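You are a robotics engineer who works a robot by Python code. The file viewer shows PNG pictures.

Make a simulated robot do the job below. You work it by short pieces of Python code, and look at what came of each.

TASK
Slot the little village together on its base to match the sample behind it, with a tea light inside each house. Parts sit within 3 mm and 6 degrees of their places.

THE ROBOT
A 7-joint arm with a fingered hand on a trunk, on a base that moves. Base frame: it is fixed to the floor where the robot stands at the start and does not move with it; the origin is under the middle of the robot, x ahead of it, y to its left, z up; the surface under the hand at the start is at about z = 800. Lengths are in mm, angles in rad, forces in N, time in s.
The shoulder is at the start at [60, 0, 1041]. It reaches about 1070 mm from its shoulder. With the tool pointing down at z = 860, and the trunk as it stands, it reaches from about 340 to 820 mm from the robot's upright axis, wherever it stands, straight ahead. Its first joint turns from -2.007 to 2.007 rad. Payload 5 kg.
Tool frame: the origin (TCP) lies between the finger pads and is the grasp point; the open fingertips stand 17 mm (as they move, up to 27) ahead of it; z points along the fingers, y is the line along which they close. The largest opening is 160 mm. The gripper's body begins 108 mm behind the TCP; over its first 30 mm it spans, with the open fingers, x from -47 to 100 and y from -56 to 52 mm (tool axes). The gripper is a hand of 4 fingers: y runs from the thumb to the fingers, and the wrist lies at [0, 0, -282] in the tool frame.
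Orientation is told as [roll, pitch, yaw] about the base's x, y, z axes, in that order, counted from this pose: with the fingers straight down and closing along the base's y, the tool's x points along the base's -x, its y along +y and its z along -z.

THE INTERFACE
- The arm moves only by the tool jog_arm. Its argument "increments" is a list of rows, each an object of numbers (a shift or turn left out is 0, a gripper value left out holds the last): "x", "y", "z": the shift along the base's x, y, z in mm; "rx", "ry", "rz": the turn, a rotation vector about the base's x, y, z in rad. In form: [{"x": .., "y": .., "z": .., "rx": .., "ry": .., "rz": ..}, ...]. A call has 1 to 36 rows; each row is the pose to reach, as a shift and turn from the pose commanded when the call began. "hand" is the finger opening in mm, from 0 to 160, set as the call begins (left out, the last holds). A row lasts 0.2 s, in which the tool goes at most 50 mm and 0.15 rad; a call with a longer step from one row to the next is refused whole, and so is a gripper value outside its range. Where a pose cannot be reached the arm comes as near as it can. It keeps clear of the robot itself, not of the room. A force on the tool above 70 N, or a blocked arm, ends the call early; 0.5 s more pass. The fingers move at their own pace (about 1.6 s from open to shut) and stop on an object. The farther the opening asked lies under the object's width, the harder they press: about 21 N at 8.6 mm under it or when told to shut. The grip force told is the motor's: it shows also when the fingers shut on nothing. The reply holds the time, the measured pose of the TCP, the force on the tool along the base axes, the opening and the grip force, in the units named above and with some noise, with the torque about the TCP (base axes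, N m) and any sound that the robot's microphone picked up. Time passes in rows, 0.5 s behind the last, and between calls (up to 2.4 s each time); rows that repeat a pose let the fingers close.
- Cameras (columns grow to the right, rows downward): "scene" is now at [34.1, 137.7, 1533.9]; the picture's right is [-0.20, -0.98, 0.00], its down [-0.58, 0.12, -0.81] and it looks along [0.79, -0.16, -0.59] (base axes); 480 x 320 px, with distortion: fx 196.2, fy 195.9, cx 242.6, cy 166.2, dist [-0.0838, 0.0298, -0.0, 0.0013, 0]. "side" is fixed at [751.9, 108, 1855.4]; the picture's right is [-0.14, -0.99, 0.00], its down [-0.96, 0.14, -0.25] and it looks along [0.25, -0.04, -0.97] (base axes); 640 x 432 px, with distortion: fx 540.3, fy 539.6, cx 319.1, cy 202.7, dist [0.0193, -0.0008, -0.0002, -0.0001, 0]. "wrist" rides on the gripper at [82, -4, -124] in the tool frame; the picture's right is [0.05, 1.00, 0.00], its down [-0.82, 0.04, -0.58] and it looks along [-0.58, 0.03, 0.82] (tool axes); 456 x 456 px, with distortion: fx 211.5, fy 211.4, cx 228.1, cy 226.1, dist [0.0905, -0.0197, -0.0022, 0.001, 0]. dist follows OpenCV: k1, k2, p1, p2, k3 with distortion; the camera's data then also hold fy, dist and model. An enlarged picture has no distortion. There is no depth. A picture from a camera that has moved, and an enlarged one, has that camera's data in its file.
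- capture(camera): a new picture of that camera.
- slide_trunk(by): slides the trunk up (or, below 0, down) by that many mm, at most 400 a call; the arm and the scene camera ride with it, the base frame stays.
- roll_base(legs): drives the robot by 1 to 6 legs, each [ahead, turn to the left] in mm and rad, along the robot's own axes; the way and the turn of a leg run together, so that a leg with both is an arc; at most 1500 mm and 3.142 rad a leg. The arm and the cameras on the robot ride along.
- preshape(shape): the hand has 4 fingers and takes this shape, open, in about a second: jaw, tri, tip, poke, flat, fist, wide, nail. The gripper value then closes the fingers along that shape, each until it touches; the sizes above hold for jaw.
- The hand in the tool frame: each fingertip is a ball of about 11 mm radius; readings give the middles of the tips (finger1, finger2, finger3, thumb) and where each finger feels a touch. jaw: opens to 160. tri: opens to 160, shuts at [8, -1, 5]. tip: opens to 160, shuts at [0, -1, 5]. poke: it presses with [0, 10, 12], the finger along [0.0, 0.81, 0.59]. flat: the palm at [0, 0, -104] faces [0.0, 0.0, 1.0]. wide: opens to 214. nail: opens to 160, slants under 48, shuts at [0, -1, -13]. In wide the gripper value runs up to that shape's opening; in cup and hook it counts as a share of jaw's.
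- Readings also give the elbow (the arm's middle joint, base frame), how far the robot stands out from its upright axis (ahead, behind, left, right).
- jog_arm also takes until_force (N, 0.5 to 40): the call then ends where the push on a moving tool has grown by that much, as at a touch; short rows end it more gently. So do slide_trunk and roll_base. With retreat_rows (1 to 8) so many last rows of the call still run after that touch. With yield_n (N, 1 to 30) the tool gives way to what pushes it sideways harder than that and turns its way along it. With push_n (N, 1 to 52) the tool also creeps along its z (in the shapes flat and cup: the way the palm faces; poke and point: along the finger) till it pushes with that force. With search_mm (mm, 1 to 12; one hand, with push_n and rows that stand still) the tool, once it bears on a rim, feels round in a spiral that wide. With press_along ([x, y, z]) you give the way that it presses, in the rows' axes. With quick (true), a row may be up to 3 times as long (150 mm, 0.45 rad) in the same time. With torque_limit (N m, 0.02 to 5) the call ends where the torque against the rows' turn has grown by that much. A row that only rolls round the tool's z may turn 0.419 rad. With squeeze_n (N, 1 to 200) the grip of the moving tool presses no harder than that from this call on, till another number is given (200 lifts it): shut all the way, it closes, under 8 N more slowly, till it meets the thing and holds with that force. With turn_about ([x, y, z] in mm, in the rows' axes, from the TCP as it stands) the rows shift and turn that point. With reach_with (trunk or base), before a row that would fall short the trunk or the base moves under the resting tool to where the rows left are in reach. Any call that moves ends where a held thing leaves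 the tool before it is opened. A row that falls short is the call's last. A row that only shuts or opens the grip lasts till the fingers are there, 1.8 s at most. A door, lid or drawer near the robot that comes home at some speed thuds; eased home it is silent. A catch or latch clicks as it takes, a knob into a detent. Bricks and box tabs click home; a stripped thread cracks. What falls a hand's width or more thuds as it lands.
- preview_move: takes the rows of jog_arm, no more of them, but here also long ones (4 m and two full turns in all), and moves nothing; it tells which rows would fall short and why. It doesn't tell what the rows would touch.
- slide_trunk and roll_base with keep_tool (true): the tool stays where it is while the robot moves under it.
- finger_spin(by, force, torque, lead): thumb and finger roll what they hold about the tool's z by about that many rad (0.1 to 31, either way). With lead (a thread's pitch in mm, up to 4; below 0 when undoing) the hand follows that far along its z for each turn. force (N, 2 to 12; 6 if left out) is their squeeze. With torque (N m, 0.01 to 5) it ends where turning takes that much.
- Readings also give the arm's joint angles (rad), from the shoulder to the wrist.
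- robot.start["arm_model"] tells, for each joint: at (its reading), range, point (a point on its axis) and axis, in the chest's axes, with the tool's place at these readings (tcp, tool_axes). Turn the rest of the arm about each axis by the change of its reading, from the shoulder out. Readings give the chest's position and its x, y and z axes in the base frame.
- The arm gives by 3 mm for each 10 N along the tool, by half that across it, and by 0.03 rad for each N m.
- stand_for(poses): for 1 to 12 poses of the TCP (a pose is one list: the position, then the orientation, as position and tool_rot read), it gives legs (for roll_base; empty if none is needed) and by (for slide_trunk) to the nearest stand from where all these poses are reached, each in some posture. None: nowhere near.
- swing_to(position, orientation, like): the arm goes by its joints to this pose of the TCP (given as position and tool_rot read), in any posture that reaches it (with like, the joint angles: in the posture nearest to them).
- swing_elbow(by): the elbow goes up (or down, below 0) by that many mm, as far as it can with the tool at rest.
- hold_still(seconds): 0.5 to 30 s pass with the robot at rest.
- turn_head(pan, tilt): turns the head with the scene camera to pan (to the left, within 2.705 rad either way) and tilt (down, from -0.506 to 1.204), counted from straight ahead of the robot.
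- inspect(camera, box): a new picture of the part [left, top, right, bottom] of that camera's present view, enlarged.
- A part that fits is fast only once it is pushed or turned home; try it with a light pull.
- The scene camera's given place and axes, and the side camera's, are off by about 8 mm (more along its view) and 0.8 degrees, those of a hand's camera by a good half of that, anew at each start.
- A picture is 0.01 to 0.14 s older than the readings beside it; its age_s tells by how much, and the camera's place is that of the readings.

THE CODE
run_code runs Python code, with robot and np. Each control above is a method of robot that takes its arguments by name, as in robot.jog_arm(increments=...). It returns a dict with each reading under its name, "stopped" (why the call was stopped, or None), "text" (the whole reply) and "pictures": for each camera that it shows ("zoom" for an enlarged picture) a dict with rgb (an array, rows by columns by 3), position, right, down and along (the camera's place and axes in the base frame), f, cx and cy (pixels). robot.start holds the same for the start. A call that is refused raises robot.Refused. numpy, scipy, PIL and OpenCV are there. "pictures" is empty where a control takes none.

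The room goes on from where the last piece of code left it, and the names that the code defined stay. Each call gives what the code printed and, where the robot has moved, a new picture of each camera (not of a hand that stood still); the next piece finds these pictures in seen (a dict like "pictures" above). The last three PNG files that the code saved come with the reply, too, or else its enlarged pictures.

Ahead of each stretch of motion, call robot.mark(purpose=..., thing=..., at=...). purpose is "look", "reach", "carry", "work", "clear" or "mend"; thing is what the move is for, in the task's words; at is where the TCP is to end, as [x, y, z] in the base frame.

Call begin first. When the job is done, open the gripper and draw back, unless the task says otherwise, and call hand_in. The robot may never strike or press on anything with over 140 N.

Request:
begin()

```text
The code runs in /workdir/runs/start0.
time_s: 0.0
position: [590.8, 22.2, 1079.1]
tool_rot: [0.001, 0.001, 0.001]
ft_force: [0.0, 0.1, -0.1]
wrist_torque: [0.01, -0.01, 0.0]
width: 160.3
grasp_force: 0.1
shape: jaw
fingertips: [[30.1, 90.0, 7.7], [0.1, 89.6, 7.4], [-30.4, 89.5, 6.9], [-0.1, -92.1, 4.4]]
joint angles: [0.18, 0.269, 0.272, 1.52, -0.56, 1.628, -1.96]
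elbow: [201.0, -15.0, 1405.8]
trunk travel left (down, up): [-650.0, 340.0]
robot x, y, heading: [0.8, -0.4, -0.001]
stands out: [650.0, 302.0, 345.0, 345.0]
chest position: [0.2, -0.0, 1041.5]
chest axes: [[1.0, 0.0, -0.0001], [0.0, 1.0, -0.0001], [0.0001, 0.0001, 1.0]]
head pan, tilt: [-0.199, 0.628]
at 0 s; pictures: scene, wrist, side
```

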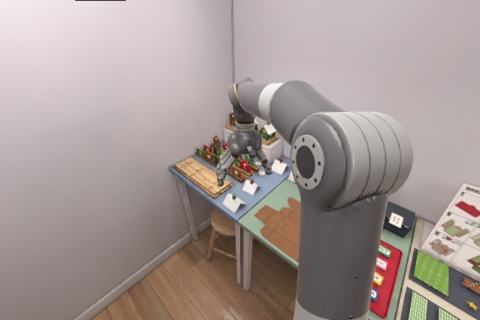

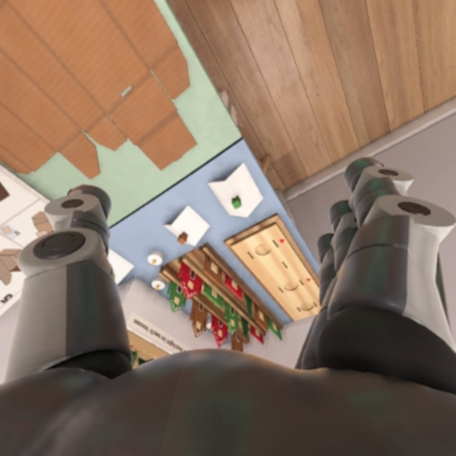

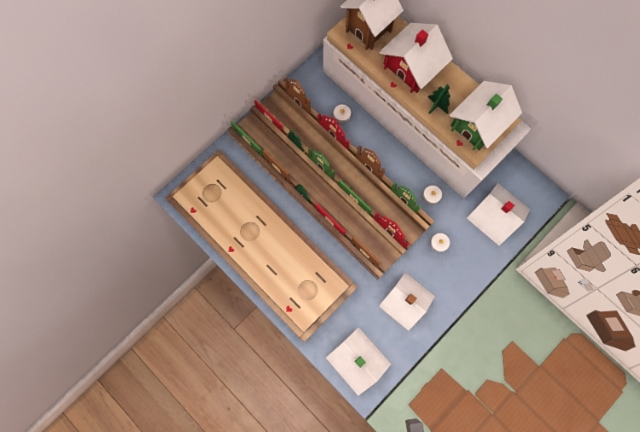

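```python
from PIL import Image
import json
print(robot.start.keys())
print(robot.start['arm_model'])
for k,v in robot.start['pictures'].items():
    print(k,{a:b for a,b in v.items() if a!='rgb'})
def save(p,name):
    Image.fromarray(np.asarray(p['rgb']).astype(np.uint8)).save(name)
r=robot.inspect(camera='side',box=[310,0,550,200]); z=r['pictures']['zoom']; print({a:b for a,b in z.items() if a!='rgb'}, z['rgb'].shape); save(z,'a.png')
r=robot.inspect(camera='side',box=[215,60,455,290]); z=r['pictures']['zoom']; save(z,'b.png')
r=robot.inspect(camera='side',box=[150,140,370,350]); z=r['pictures']['zoom']; save(z,'c.png')
```

```text
dict_keys(['stopped', 'text', 'time_s', 'position', 'tool_rot', 'ft_force', 'wrist_torque', 'width', 'grasp_force', 'shape', 'fingertips', 'joint angles', 'elbow', 'trunk travel left (down, up)', 'robot x, y, heading', 'stands out', 'chest position', 'chest axes', 'head pan, tilt', 'pictures', 'arm_model'])
{'at': [0.18029, 0.26913, 0.27314, 1.52018, -0.56008, 1.62822, -1.95948], 'range': [[-1.95477, 1.95477], [-0.31416, 2.70526], [-2.56563, 2.56563], [0.03491, 2.56563], [-2.86234, 2.86234], [-2.86234, 2.86234], [-3.00197, 3.00197]], 'point': [[59.9, -0.1, -99.9], [59.9, -0.1, 0.1], [90.3, -5.6, 112.0], [199.2, -14.6, 362.9], [330.0, -4.6, 375.4], [590.3, 21.2, 320.1], [590.3, 21.2, 250.1]], 'axis': [[0.0001, 0.0001, -1.0], [0.1793, 0.9838, 0.0001], [0.2616, -0.0477, 0.964], [-0.0832, 0.9939, 0.0718], [0.9736, 0.0964, -0.207], [0.3281, 0.8016, -0.4997], [0.0002, 0.0005, -1.0]], 'slides': [False, False, False, False, False, False, False], 'tcp': [590.4, 21.3, 38.4], 'tool_axes': [[-1.0, -0.0002, -0.0002], [-0.0002, 1.0, 0.0005], [0.0002, 0.0005, -1.0]]}
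scene {'position': array([  34.1,  137.7, 1533.9]), 'right': array([-1.976e-01, -9.803e-01,  1.000e-04]), 'down': array([-0.5766,  0.1162, -0.8087]), 'along': array([ 0.7927, -0.1598, -0.5882]), 'f': 196.2, 'cx': 242.6, 'cy': 166.2, 'fy': 195.9, 'dist': array([-0.0838,  0.0298, -0.    ,  0.0013,  0.    ]), 'model': 'radial', 'age_s': 0.079}
wrist {'position': array([ 509.4,   17.1, 1203.5]), 'right': array([-0.054 ,  0.9986,  0.    ]), 'down': array([0.8159, 0.0441, 0.5765]), 'along': array([ 0.5757,  0.0312, -0.8171]), 'f': 211.5, 'cx': 228.1, 'cy': 226.1, 'fy': 211.4, 'dist': array([ 0.0905, -0.0197, -0.0022,  0.001 ,  0.    ]), 'model': 'radial', 'age_s': 0.068}
side {'position': array([ 751.9,  108. , 1855.4]), 'right': array([-0.1436, -0.9896,  0.    ]), 'down': array([-0.9582,  0.139 , -0.2501]), 'along': array([ 0.2475, -0.0359, -0.9682]), 'f': 540.3, 'cx': 319.1, 'cy': 202.7, 'fy': 539.6, 'dist': array([ 0.0193, -0.0008, -0.0002, -0.0001,  0.    ]), 'model': 'radial', 'age_s': 0.072}
{'position': array([ 751.9,  108. , 1855.4]), 'right': array([-0.1436, -0.9896,  0.    ]), 'down': array([-0.9582,  0.139 , -0.2501]), 'along': array([ 0.2475, -0.0359, -0.9682]), 'f': 1177.4, 'cx': 79.1, 'cy': 440.9, 'age_s': 0.072} (435, 640, 3)
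at 0 s; pictures: a.png, b.png, c.png
```

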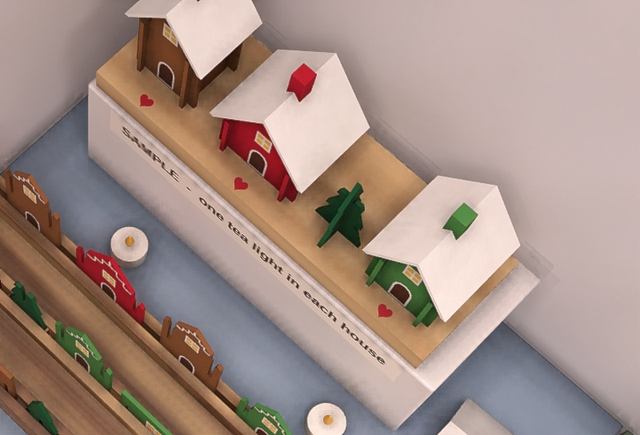

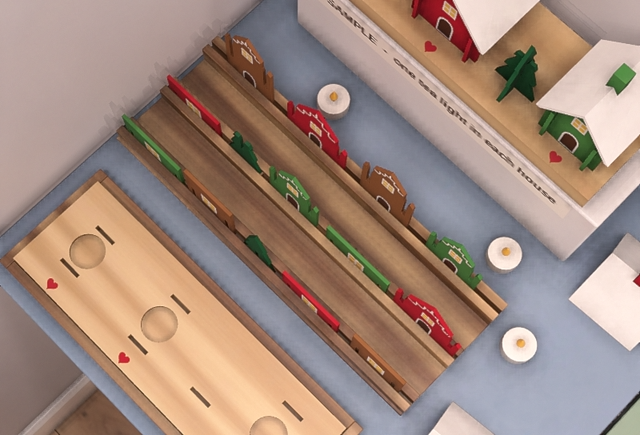

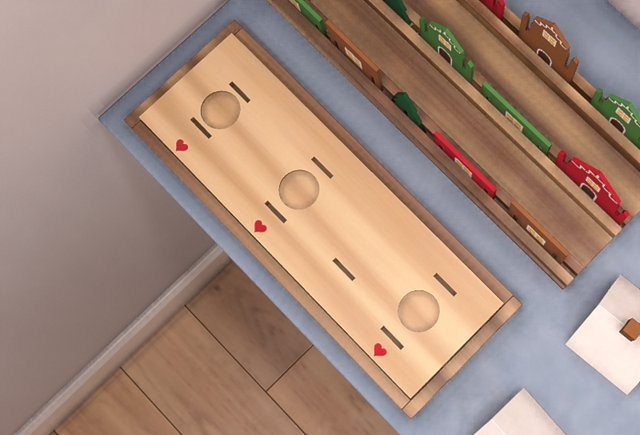

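```python
r=robot.inspect(camera='side',box=[330,0,440,75]); z=r['pictures']['zoom']; print({a:b for a,b in z.items() if a!='rgb'}, z['rgb'].shape); save(z,'a.png')
r=robot.inspect(camera='side',box=[370,20,480,120]); z=r['pictures']['zoom']; print({a:b for a,b in z.items() if a!='rgb'}, z['rgb'].shape);save(z,'b.png')
r=robot.inspect(camera='side',box=[420,75,530,165]); z=r['pictures']['zoom']; save(z,'c.png')
```

```text
{'position': array([ 751.9,  108. , 1855.4]), 'right': array([-0.1436, -0.9896,  0.    ]), 'down': array([-0.9582,  0.139 , -0.2501]), 'along': array([ 0.2475, -0.0359, -0.9682]), 'f': 3145.2, 'cx': -62.8, 'cy': 1177.7, 'age_s': 0.072} (435, 640, 3)
{'position': array([ 751.9,  108. , 1855.4]), 'right': array([-0.1436, -0.9896,  0.    ]), 'down': array([-0.9582,  0.139 , -0.2501]), 'along': array([ 0.2475, -0.0359, -0.9682]), 'f': 2354.9, 'cx': -140.7, 'cy': 795.0, 'age_s': 0.072} (435, 640, 3)
at 0 s; pictures: a.png, b.png, c.png
```

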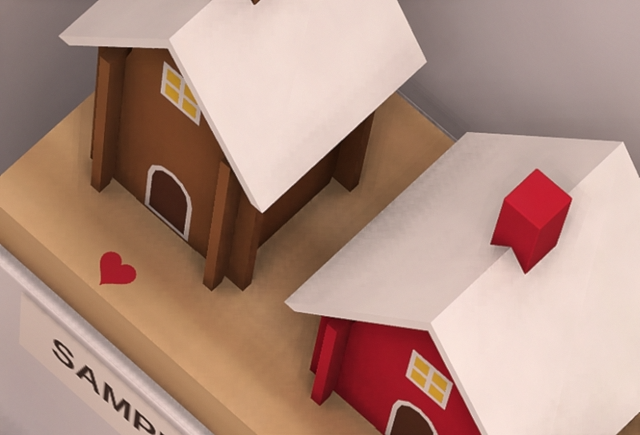

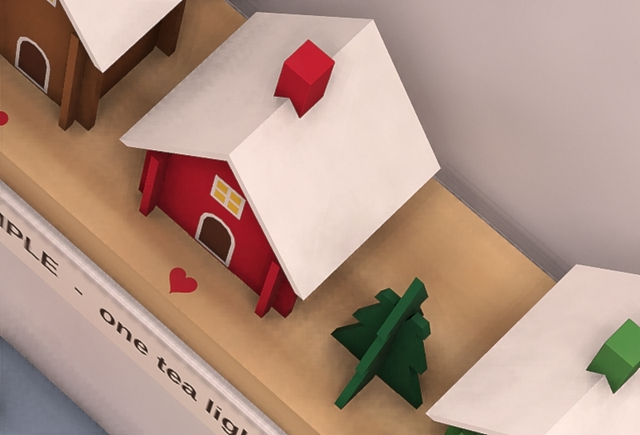

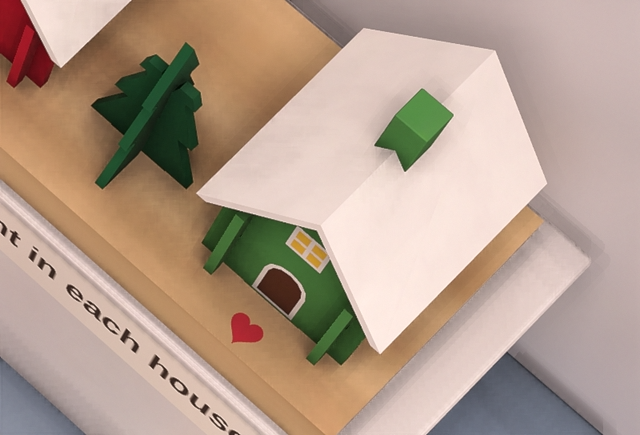

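```python
r=robot.inspect(camera='side',box=[225,75,332,150]); z=r['pictures']['zoom'];  save(z,'a.png')
r=robot.inspect(camera='side',box=[280,115,387,190]); z=r['pictures']['zoom']; save(z,'b.png')
r=robot.inspect(camera='side',box=[325,170,432,260]); z=r['pictures']['zoom']; save(z,'c.png')
```

```text
at 0 s; pictures: a.png, b.png, c.png
```

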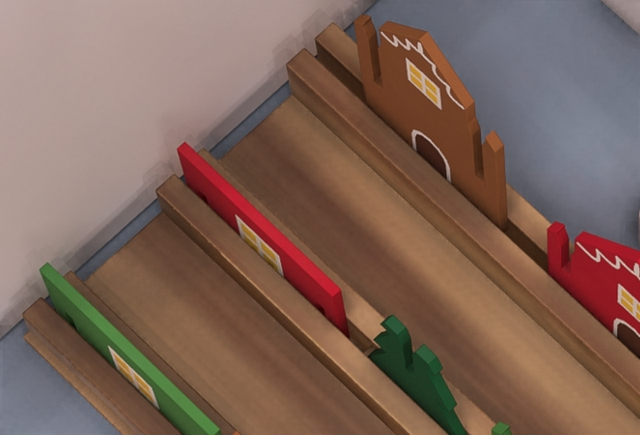

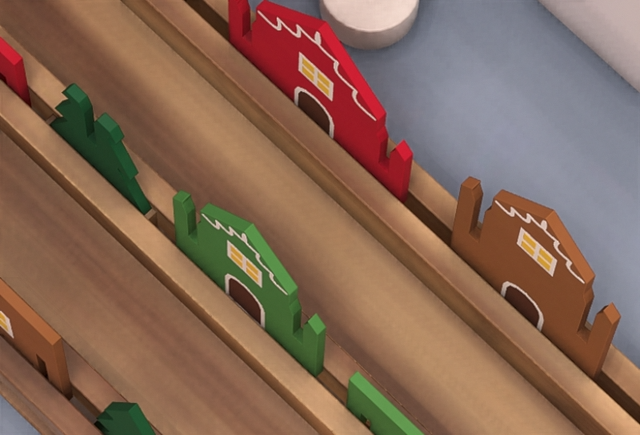

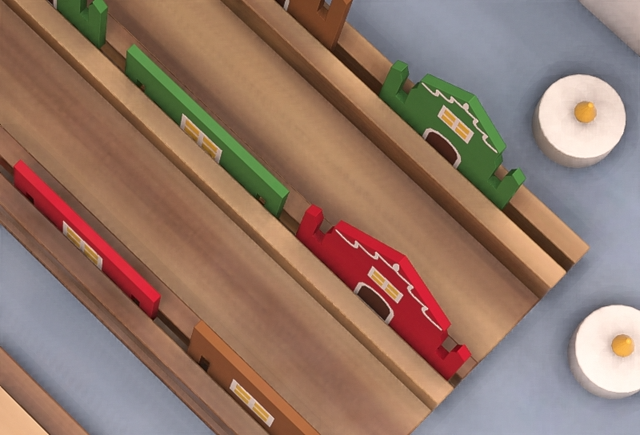

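```python
r=robot.inspect(camera='scene',box=[165,105,295,220]); z=r['pictures']['zoom'];  save(z,'a.png')
r=robot.inspect(camera='wrist',box=[140,220,330,370]); z=r['pictures']['zoom']; save(z,'b.png')
r=robot.inspect(camera='side',box=[320,170,540,400]); z=r['pictures']['zoom']; save(z,'c.png')
```

```text
at 0 s; pictures: a.png, b.png, c.png
```

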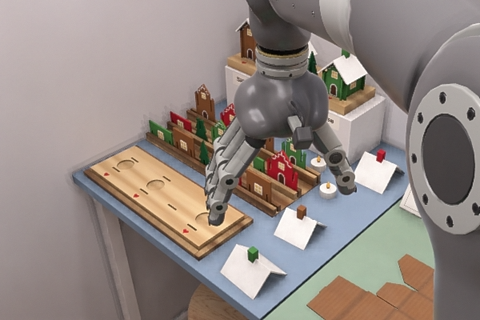

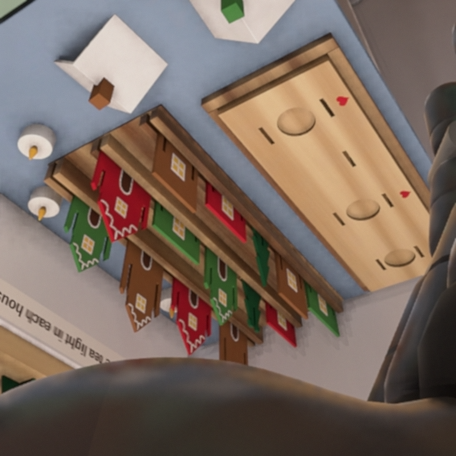

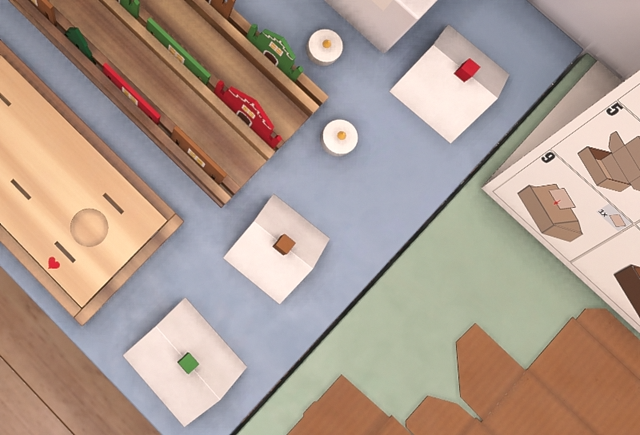

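```python
import cv2, pickle, os
from scipy.spatial.transform import Rotation as Rot
np.set_printoptions(precision=2,suppress=True,linewidth=160)
def camR(p): return np.array([p['right'],p['down'],p['along']],float)
def Kof(p): return np.array([[p['f'],0,p['cx']],[0,p.get('fy',p['f']),p['cy']],[0,0,1.]])
def ray(p,uv):
    uv=np.array(uv,float).reshape(-1,1,2)
    d=np.array(p['dist'],float) if 'dist' in p else np.zeros(5)
    n=cv2.undistortPointsIter(uv,Kof(p),d,None,None,(3,50,1e-9)).reshape(-1,2)
    v=np.c_[n,np.ones(len(n))]@camR(p)
    return v/np.linalg.norm(v,axis=1,keepdims=True)
def atz(p,uv,z):
    v=ray(p,uv); o=np.array(p['position'],float)
    return o+v*((z-o[2])/v[:,2])[:,None]
def proj(p,X):
    X=np.array(X,float).reshape(-1,3)
    c=(X-np.array(p['position']))@camR(p).T
    d=np.array(p['dist'],float) if 'dist' in p else np.zeros(5)
    return cv2.projectPoints(c,np.zeros(3),np.zeros(3),Kof(p),d)[0].reshape(-1,2)
def tri(obs):
    A=np.zeros((3,3));b=np.zeros(3)
    for p,uv in obs:
        v=ray(p,uv)[0];M=np.eye(3)-np.outer(v,v);A+=M;b+=M@np.array(p['position'])
    X=np.linalg.solve(A,b)
    return X,[float(np.linalg.norm(np.cross(X-p['position'],ray(p,uv)[0]))) for p,uv in obs]
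S0=robot.start['pictures']['side'];W0=robot.start['pictures']['wrist'];C0=robot.start['pictures']['scene']
for n,uv,z in [('b FL',(170,199),820),('b BL',(217,153),820),('b BR',(348,286),820),('b FR',(302,332),820),('brown',(212,193),820),('red',(250,231),820),('green',(307,290),820),('tree',(272,270),820),
  ('table FL',(153,196),800),('table FR',(367,418),800),('table BR',(572,199),800),('l1',(343,113),815),('l2',(432,194),815),('l3',(440,242),815),('rg',(360,361),860),('rb',(411,299),860),('rr',(508,207),860),('rackFR',(381,275),820),('rackBR',(433,224),820),('rackFL',(229,128),820)]:
    print(n,atz(S0,uv,z)[0])
print(os.getcwd())
```

```text
b FL [1066.45  360.63  820.  ]
b BL [1149.3   259.32  820.  ]
b BR [846.47  38.72 820.  ]
b FR [774.72 136.86 820.  ]
brown [1066.85  277.33  820.  ]
red [979.4 211.3 820. ]
green [850.2  116.96 820.  ]
tree [897.51 178.1  820.  ]
table FL [1083.71  398.91  800.  ]
table FR [607.18  40.7  800.  ]
table BR [ 956.16 -436.02  800.  ]
l1 [1201.37   -7.35  815.  ]
l2 [1003.26 -156.11  815.  ]
l3 [ 905.54 -152.53  815.  ]
rg [709.83  41.11 860.  ]
rb [803.27 -68.19 860.  ]
rr [ 946.59 -281.88  860.  ]
rackFR [858.09 -27.   820.  ]
rackBR [ 941.87 -144.87  820.  ]
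rackFL [1199.87  229.7   820.  ]
/workdir/runs/start0
at 0 s; pictures: none, as the robot has not moved
```

```python
SZ={'side':(640,432),'scene':(480,320),'wrist':(456,456)}
def hires(cam,box,zoom=6,ov=0.12):
    W,H=SZ[cam]; tw,th=W/zoom,H/zoom
    x0,y0,x1,y1=box
    nx=max(1,int(np.ceil((x1-x0-tw)/(tw*(1-ov))))+1); ny=max(1,int(np.ceil((y1-y0-th)/(th*(1-ov))))+1)
    xs=np.linspace(x0,x1-tw,nx) if nx>1 else [(x0+x1-tw)/2]; ys=np.linspace(y0,y1-th,ny) if ny>1 else [(y0+y1-th)/2]
    T=[]
    for y in ys:
        for x in xs:
            x=min(max(x,0),W-tw); y=min(max(y,0),H-th)
            T.append(robot.inspect(camera=cam,box=[float(x),float(y),float(x+tw),float(y+th)])['pictures']['zoom'])
    f={'side':540.3,'scene':196.2,'wrist':211.5}[cam]*zoom
    lo=np.min([[(0-t['cx'])/t['f'],(0-t['cy'])/t['f']] for t in T],0); hi=np.max([[(t['rgb'].shape[1]-1-t['cx'])/t['f'],(t['rgb'].shape[0]-1-t['cy'])/t['f']] for t in T],0)
    cx,cy=-lo*f; w,h=((hi-lo)*f).astype(int)
    acc=np.zeros((h,w,3),np.float32); ws=np.zeros((h,w),np.float32)
    for t in T:
        s=f/t['f']; M=np.array([[s,0,cx-s*t['cx']],[0,s,cy-s*t['cy']]])
        hh,ww=t['rgb'].shape[:2]
        wt=np.minimum.outer(np.minimum(np.arange(hh),np.arange(hh)[::-1]),np.minimum(np.arange(ww),np.arange(ww)[::-1])).astype(np.float32)
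        wt=np.clip(wt-1,0,30)**2
        im=cv2.warpAffine(np.asarray(t['rgb'],np.float32),M,(w,h),flags=cv2.INTER_CUBIC); wt=cv2.warpAffine(wt,M,(w,h))
        acc+=im*wt[...,None]; ws+=wt
    out={k:np.mean([t[k] for t in T],0) for k in ('position','right','down','along')}
    out.update(f=f,cx=cx,cy=cy,rgb=np.clip(acc/np.maximum(ws,1e-6)[...,None],0,255).astype(np.uint8),tiles=[{k:v for k,v in t.items() if k!='rgb'} for t in T],cam=cam)
    return out
import time
t=time.time()
SH=hires('side',[145,0,545,400])
print(time.time()-t,SH['rgb'].shape,SH['f'],SH['cx'],SH['cy'],len(SH['tiles']))
print([ (t['f'],t['cx'],t['cy']) for t in SH['tiles'][:6]])
save(SH,'SH.png')
```

```text
54.47323751449585 (2399, 2392, 3) 3241.7999999999997 1042.527287833097 1216.0368860283925 35
[(3252.5, 1044.4, 1218.7), (3247.3, 604.6, 1217.9), (3247.3, 164.5, 1218.1), (3249.8, -275.3, 1218.5), (3257.7, -716.0, 1219.6), (3249.8, 1044.5, 890.5)]
at 0 s; pictures: none, as the robot has not moved
```

View /workdir/runs/start0/SH.png

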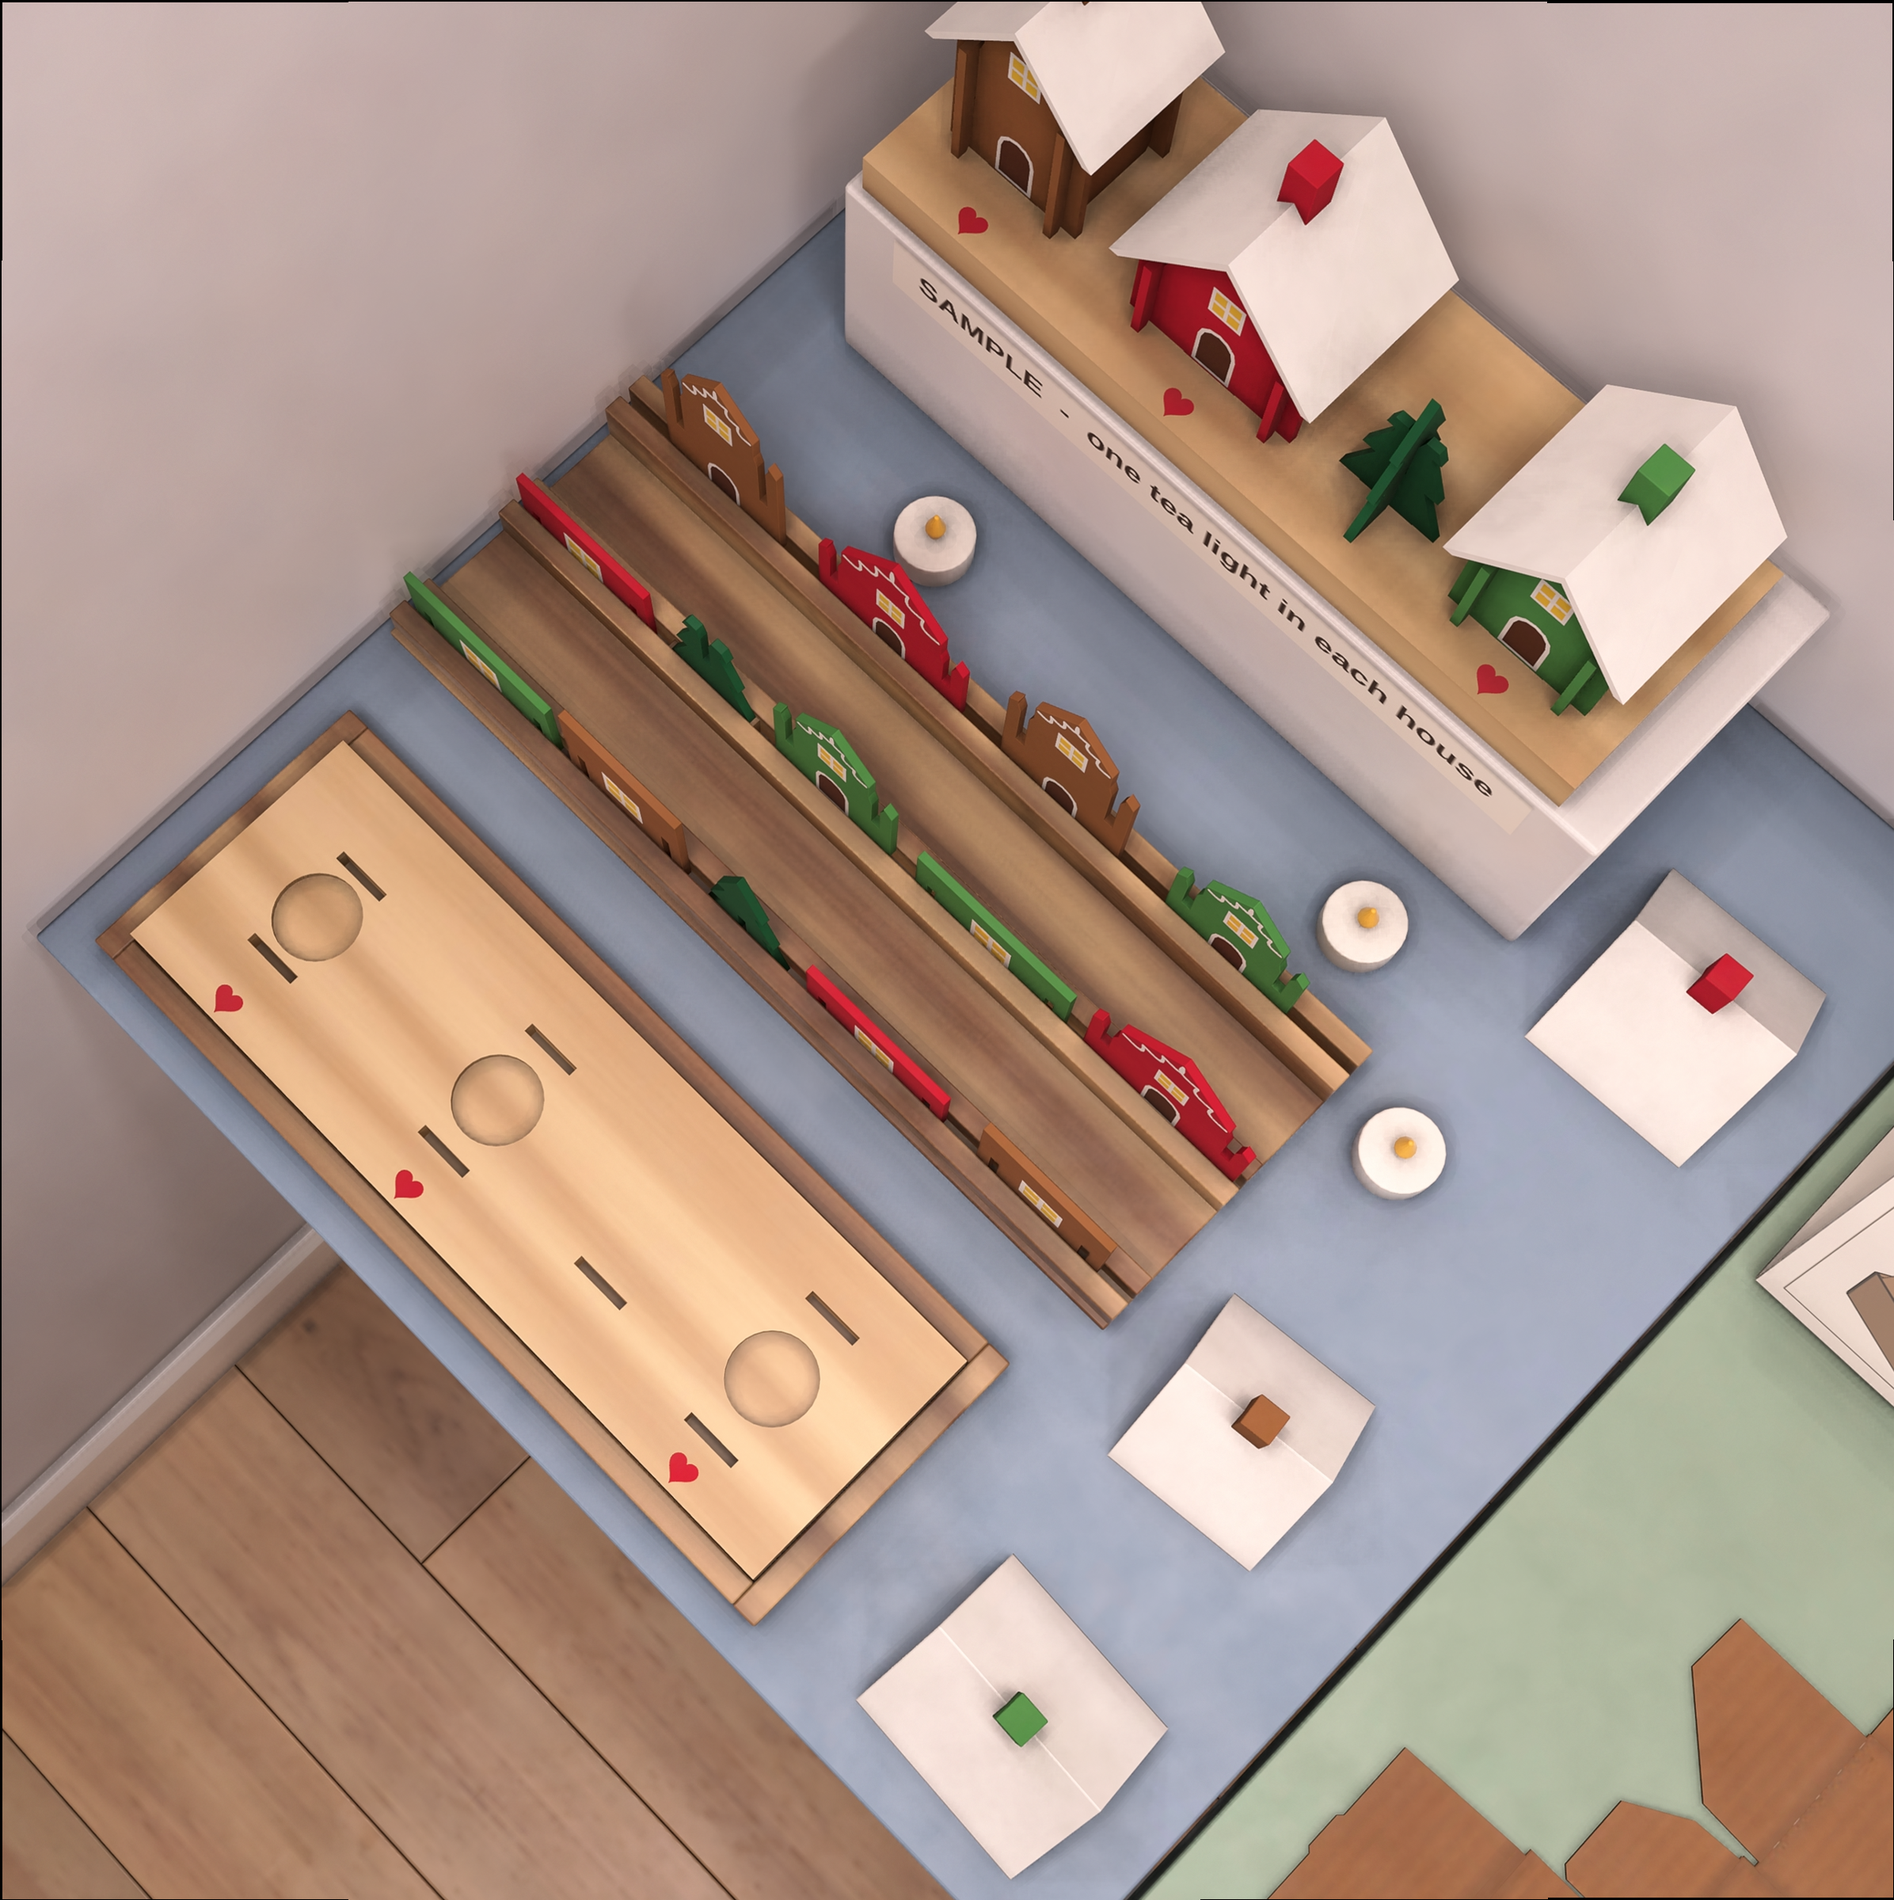

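```python
WH0=hires('wrist',[100,130,330,365])
CH0=hires('scene',[165,100,300,222])
save(WH0,'WH0.png');save(CH0,'CH0.png')
print(WH0['rgb'].shape,CH0['rgb'].shape)
print(np.std([t['position'] for t in WH0['tiles']],0),np.std([t['along'] for t in WH0['tiles']],0)*1000, WH0['position'],WH0['along'])
```

```text
(1385, 1357, 3) (747, 827, 3)
[0. 0. 0.] [0. 0. 0.] [ 509.4   17.1 1203.5] [ 0.58  0.03 -0.82]
at 0 s; pictures: WH0.png, CH0.png
```

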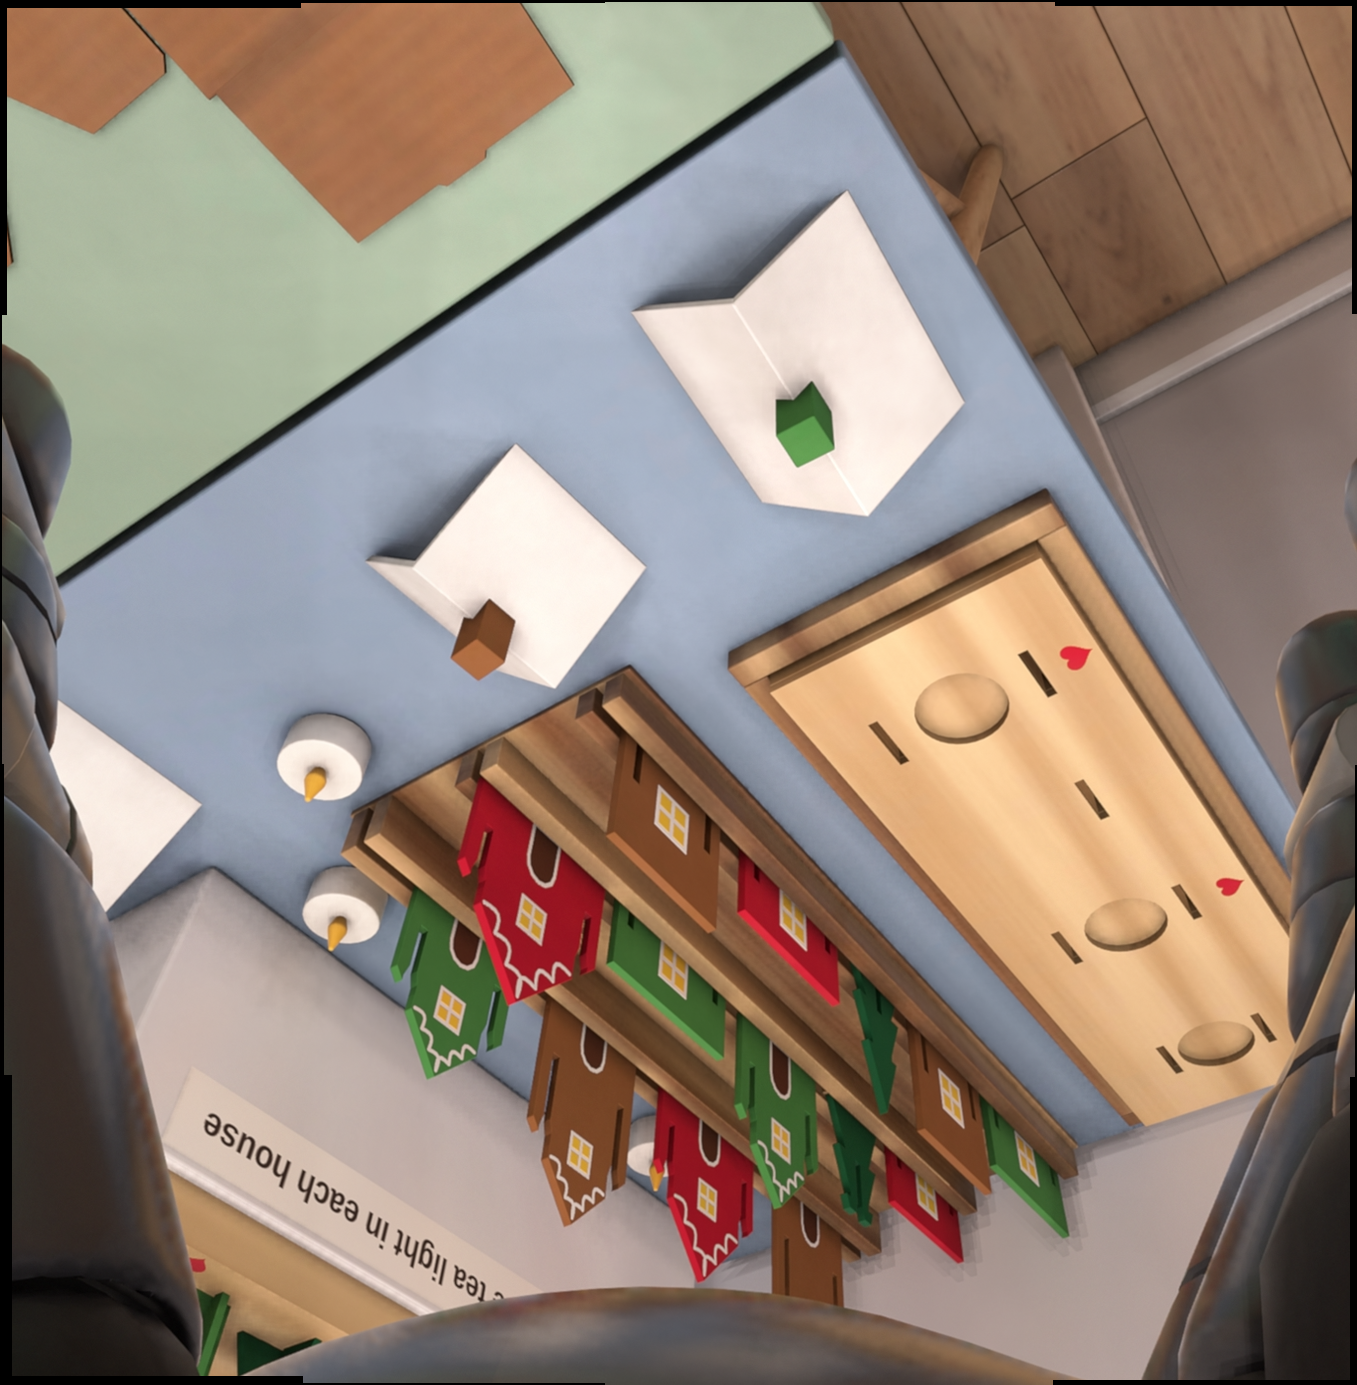

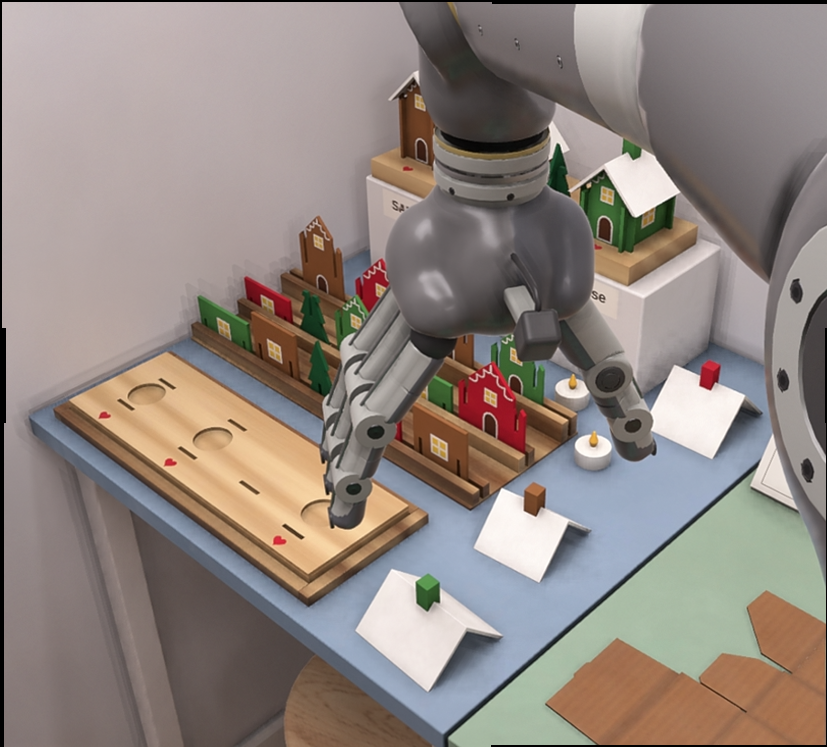

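```python
for i in range(3):
    r=robot.capture(camera='wrist'); print(r['text'][:400]); print(r['pictures']['wrist']['position'],r['pictures']['wrist']['along']*100)
from scipy.optimize import least_squares
k=2392/1926
sp=dict(bFL=(132,949),bBL=(352,753),bBR=(984,1384),bFR=(766,1606),sbf=(277,974),sbb=(367,891),srf=(451,1170),srb=(560,1067),st=(610,1304),sgf=(723,1464),sgb=(846,1340),
 g1=(1028,1909),g2=(872,1728),g3=(1030,1581),g4=(1187,1758),gr1=(1119,1841),gr2=(956,1655),b1=(1271,1596),b2=(1127,1479),b4=(1399,1431),br1=(1355,1505),br2=(1206,1386),r1=(1707,1186),r2=(1551,1054),rr1=(1827,1072),rr2=(1664,937),
 tFL=(38,953),ped=(1537,956),fl2=(1393,923),fl3=(1431,1160),hg=(694,1493),hr=(415,1204),hb=(232,1016))
sp={a:(np.array(b)+.5)*k-.5 for a,b in sp.items()}
wp=dict(bFR=(1040,556),bBR=(771,692),sgf=(1037,673),sgb=(888,743),st=(1091,799),srf=(1186,901),srb=(1067,947),sbf=(1263,1027),sbb=(1169,1059),g1=(847,191),g2=(963,403),g3=(763,502),g4=(633,312),gr1=(734,300),gr2=(867,516),b1=(516,444),b2=(646,568),b4=(367,560),br1=(413,566),br2=(555,688),r2=(201,805),ped=(213,869),fl2=(333,949),fl3=(308,800),hg=(1075,657),hr=(1229,886))
cp=dict(bFL=(68,402),bBL=(170,352),bBR=(410,503),bFR=(306,573),sbf=(126,404),sbb=(167,384),srf=(187,453),srb=(236,425),st=(249,487),sgf=(293,531),g1=(430,688),g2=(357,630),g4=(501,635),gr1=(466,627),gr2=(393,570),b1=(541,580),b2=(474,545),b4=(590,531),br1=(568,520),br2=(505,488),r1=(714,456),r2=(650,423),rr1=(744,395),rr2=(675,366),tFL=(30,414),fl2=(573,374),fl3=(594,431),hg=(279,540),hr=(170,462),hb=(104,415))
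def corr(p,c):
    q=dict(p); R=Rot.from_rotvec(c[3:6]).as_matrix()
    q['position']=np.array(p['position'])+c[:3]
    for a in('right','down','along'): q[a]=R@np.array(p[a])
    return q
names=[n for n in sp if n in wp or n in cp]
obs=[(SH,sp),(WH0,wp),(CH0,cp)]
X0=np.array([tri([(p,d[n]) for p,d in obs if n in d])[0] for n in names])
flat=[i for i,n in enumerate(names) if n in('bFL','bBL','bBR','bFR','sbf','sbb','srf','srb','st','sgf','sgb','hg','hr','hb')]
def res(x):
    X=x[18:].reshape(-1,3);o=[]
    for j,(p,d) in enumerate(obs):
        q=corr(p,x[6*j:6*j+6]); idx=[i for i,n in enumerate(names) if n in d]
        o.append((proj(q,X[idx])-np.array([d[names[i]] for i in idx])).ravel()/1.0)
        s=[(6,.01),(3,.005),(6,.01)][j]; o.append(x[6*j:6*j+3]/s[0]); o.append(x[6*j+3:6*j+6]/s[1])
    o.append((X[flat,2]-X[flat,2].mean())/0.1)
    return np.concatenate(o)
s=least_squares(res,np.r_[np.zeros(18),X0.ravel()],loss='soft_l1',x_scale='jac')
print(s.x[:18].reshape(3,6)*[1,1,1,1000,1000,1000], np.sqrt(np.mean(s.fun**2)))
P=dict(zip(names,s.x[18:].reshape(-1,3)))
d=P['bFL']-P['bFR']+P['bBL']-P['bBR']; print('angle',np.degrees(np.arctan2(d[1],d[0])))
TH=np.arctan2(d[1],d[0])-np.pi/2
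RV=Rot.from_euler('z',TH).as_matrix()
for n in names: print(n,P[n],P[n]@RV)
SHc=corr(SH,s.x[:6]);WH0c=corr(WH0,s.x[6:12]);CH0c=corr(CH0,s.x[12:18])
```

```text
taken
[ 509.4   17.1 1203.5] [ 57.57   3.12 -81.71]
taken
[ 509.4   17.1 1203.5] [ 57.57   3.12 -81.71]
taken
[ 509.4   17.1 1203.5] [ 57.57   3.12 -81.71]
[[ 2.04 -3.42  1.62  8.17  0.41 -1.79]
 [-0.04  2.17  0.92 -4.06 -1.97 -2.25]
 [-1.86 -5.53 -9.66  3.32  4.19  8.56]] 0.8662684535524827
angle 36.53950671660248
bFL [1076.44  362.7   812.17] [ 349.48 1080.81  812.17]
bBL [1148.58  263.48  812.17] [ 472.15 1079.7   812.17]
bBR [847.68  41.27 812.18] [471.53 705.64 812.18]
bFR [775.26 138.76 812.17] [350.09 705.49 812.17]
sbf [1056.96  303.98  812.18] [ 385.06 1030.19  812.18]
sbb [1087.03  263.35  812.17] [ 435.6  1030.17  812.17]
srf [964.44 241.52 812.17] [380.16 918.67 812.17]
srb [1000.45  192.72  812.17] [440.8  918.55 812.17]
st [900.98 184.23 812.17] [388.4  833.57 812.17]
sgf [831.75 147.92 812.17] [376.36 756.34 812.17]
sgb [872.94  92.68 812.17] [445.27 756.54 812.17]
g1 [648.18  55.03 790.32] [341.7  553.54 790.32]
g2 [723.56 104.68 790.52] [346.69 643.67 790.52]
g3 [770.05  34.14 790.98] [431.04 639.02 790.98]
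g4 [694.5  -15.56 790.28] [425.99 548.73 790.28]
gr1 [671.04  19.44 830.39] [383.9  550.72 830.39]
gr2 [746.55  69.08 833.73] [388.98 640.94 833.73]
b1 [750.36 -59.73 789.8 ] [494.74 567.32 789.8 ]
b2 [803.73 -10.84 791.19] [487.24 639.3  791.19]
b4 [ 806.71 -122.41  789.46] [578.65 575.27 789.46]
br1 [779.4  -91.83 830.29] [537.82 571.54 830.29]
br2 [832.47 -42.87 832.45] [530.08 643.32 832.45]
r1 [ 886.01 -267.72  791.03] [742.62 552.47 791.03]
r2 [ 950.31 -216.38  789.77] [739.64 634.69 789.77]
rr1 [ 918.11 -308.69  838.  ] [794.64 553.86 838.  ]
rr2 [ 982.48 -257.66  836.47] [791.96 635.97 836.47]
tFL [1086.34  406.69  793.67] [ 320.03 1114.95  793.67]
ped [ 992.48 -218.96  790.95] [766.82 667.04 790.95]
fl2 [1007.66 -154.25  823.01] [723.87 717.76 823.01]
fl3 [ 908.41 -149.97  823.66] [661.34 640.57 823.66]
hg [822.35 160.99 812.18] [360.26 756.57 812.18]
hr [952.77 257.75 812.18] [360.17 918.96 812.18]
hb [1041.84  324.08  812.18] [ 359.91 1030.01  812.18]
at 0 s; pictures: none, as the robot has not moved
```

```python
TH=np.radians(-53.46); RV=Rot.from_euler('z',TH).as_matrix()
def toV(X): return np.array(X,float)@RV
def toB(X): return np.array(X,float)@RV.T
def ds(p): return (np.array(p)+.5)*k-.5
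T={'wB2 win':[(1058,1224),(672,820),(439,446)],'wR2 win':[(889,1064),(793,917),None],'wB1 win':[(632,811),(951,1098),(274,351)],'wG1 win':[(489,678),(1026,1161),(223,333)],
'wR1 win':[(593,566),(926,1194),(267,303)],'wG2 win':[(1007,957),(673,968),None],'gG1 win':[(846,772),(781,1140),(351,319)],'gR2 win':[(1191,1105),(531,919),(490,393)],
'gB1 win':[(730,431),None,(319,242)],'gR1 win':[(905,617),(707,1198),None],'gB2 win':[(1089,764),(579,1155),None],'gG2 win':[(1261,944),(450,1011),(509,353)],
'gR2 peak':[(1205,1075),(512,1003),(490,364)],'gG2 peak':[(1277,907),(431,1077),None],'gB2 peak':[(1101,727),(568,1225),None],'gR1 peak':[(909,568),(699,1281),None],'gG1 peak':[(853,733),(779,1207),None],'gB1 peak':[(730,388),None,(318,216)],
'tree1 top':[(745,898),(884,1110),(320,342)],'tree2 top':[(718,644),(858,1219),(309,291)],'l1':[(952,526),(657,1188),None],
'chimG':[(1040,1748),(812,442),(428,582)],'chimB':[(1286,1443),(478,659),(535,488)],'chimR':[(1756,993),None,(711,365)],
'S G door':[(1552,650),None,(607,229)],'S G heart':[(1517,691),None,(597,247)],'S B heart':[(988,224),None,(408,169)],'S G win':[(1578,611),None,(606,198)],'S B win':[(1042,77),None,(421,102)],
'rack FR':[(1122,1350),(629,667),(471,508)],'rack FL':[(398,622),(1076,1175),(192,326)],'rack BR top':[(1394,1069),(342,852),None],'rack BL':[(658,382),(880,1251),None]}
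Q={}
for n,(a,b,c) in T.items():
    o=[(SHc,ds(a))]+([(WH0c,b)] if b else [])+([(CH0c,c)] if c else [])
    X,e=tri(o); Q[n]=toV(X); print(n,toV(X),np.array(e))
def rect(p,O,ex,ey,w,h,s=4):
    # picture of the plane O+a*ex+b*ey (V frame); a to the right, b up
    a,b=np.meshgrid(np.arange(w*s)/s,h-np.arange(h*s)/s)
    X=toB(np.array(O)+a.reshape(-1,1)*np.array(ex)+b.reshape(-1,1)*np.array(ey))
    c=(X-p['position'])@camR(p).T
    if 'dist' in p: uv=proj(p,X)
    else: uv=c[:,:2]/c[:,2:]*p['f']+[p['cx'],p['cy']]
    uv=uv.reshape(a.shape+(2,)).astype(np.float32)
    return cv2.remap(np.asarray(p['rgb'],np.uint8),uv[...,0],uv[...,1],cv2.INTER_CUBIC)
im=rect(SHc,[300,1130,812],[0,-1,0],[1,0,0],640,500,3).copy()
for y in range(500,1130,50):
    cv2.line(im,((1130-y)*3,0),((1130-y)*3,1500),(0,0,0),1); cv2.putText(im,str(y),((1130-y)*3+2,1490),0,.6,(0,0,0),2)
for x in range(300,800,50):
    cv2.line(im,(0,(800-x)*3),(1920,(800-x)*3),(0,0,0),1); cv2.putText(im,str(x),(2,(800-x)*3-2),0,.6,(0,0,0),2)
Image.fromarray(im).save('a.png')
```

```text
wB2 win [535.29 728.21 831.33] [0.1  0.18 0.26]
wR2 win [536.24 823.52 816.35] [0.3 0.3]
wB1 win [534.87 971.92 830.68] [0.21 0.27 0.46]
wG1 win [ 534.63 1061.46  818.3 ] [0.62 2.92 3.05]
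wR1 win [ 601.01 1066.43  820.  ] [0.23 1.57 1.69]
wG2 win [602.24 820.46 819.16] [0.07 0.07]
gG1 win [600.53 914.84 862.49] [1.98 2.36 4.03]
gR2 win [600.93 722.12 859.71] [0.18 1.53 1.44]
gB1 win [ 667.6  1045.82  881.46] [0.21 0.21]
gR1 win [667.91 945.48 855.45] [0.11 0.11]
gB2 win [667.47 843.13 881.46] [0.24 0.24]
gG2 win [664.88 748.28 863.57] [2.18 2.8  4.71]
gR2 peak [604.86 724.76 893.84] [0.17 1.76 1.84]
gG2 peak [673.89 750.59 889.28] [0.1 0.1]
gB2 peak [671.52 845.1  912.  ] [0.4 0.4]
gR1 peak [672.19 947.84 894.97] [0.3 0.3]
gG1 peak [606.88 916.54 891.  ] [1.64 1.64]
gB1 peak [ 670.83 1047.14  912.66] [0.09 0.09]
tree1 top [536.73 900.06 873.15] [2.88 0.43 2.88]
tree2 top [602.33 987.82 867.59] [0.47 0.95 1.27]
l1 [721.07 969.79 823.12] [0.6 0.6]
chimG [385.99 596.56 849.28] [0.85 1.49 0.83]
chimB [533.21 607.45 849.45] [0.08 0.34 0.26]
chimR [792.24 595.83 855.72] [0.21 0.21]
S G door [796.92 739.54 955.85] [0.86 0.86]
S G heart [782.21 739.45 941.1 ] [0.44 0.44]
S B heart [ 781.67 1013.95  942.12] [0.34 0.34]
S G win [796.42 741.1  990.89] [0.82 0.82]
S B win [ 805.28 1013.69 1015.6 ] [0.78 0.78]
rack FR [523.21 676.24 791.63] [0.08 0.03 0.05]
rack FL [ 526.48 1111.72  807.52] [0.21 0.93 0.99]
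rack BR top [680.6  676.45 816.  ] [0.07 0.07]
rack BL [ 672.86 1116.65  811.58] [11.15 11.15]
at 0 s; pictures: a.png
```

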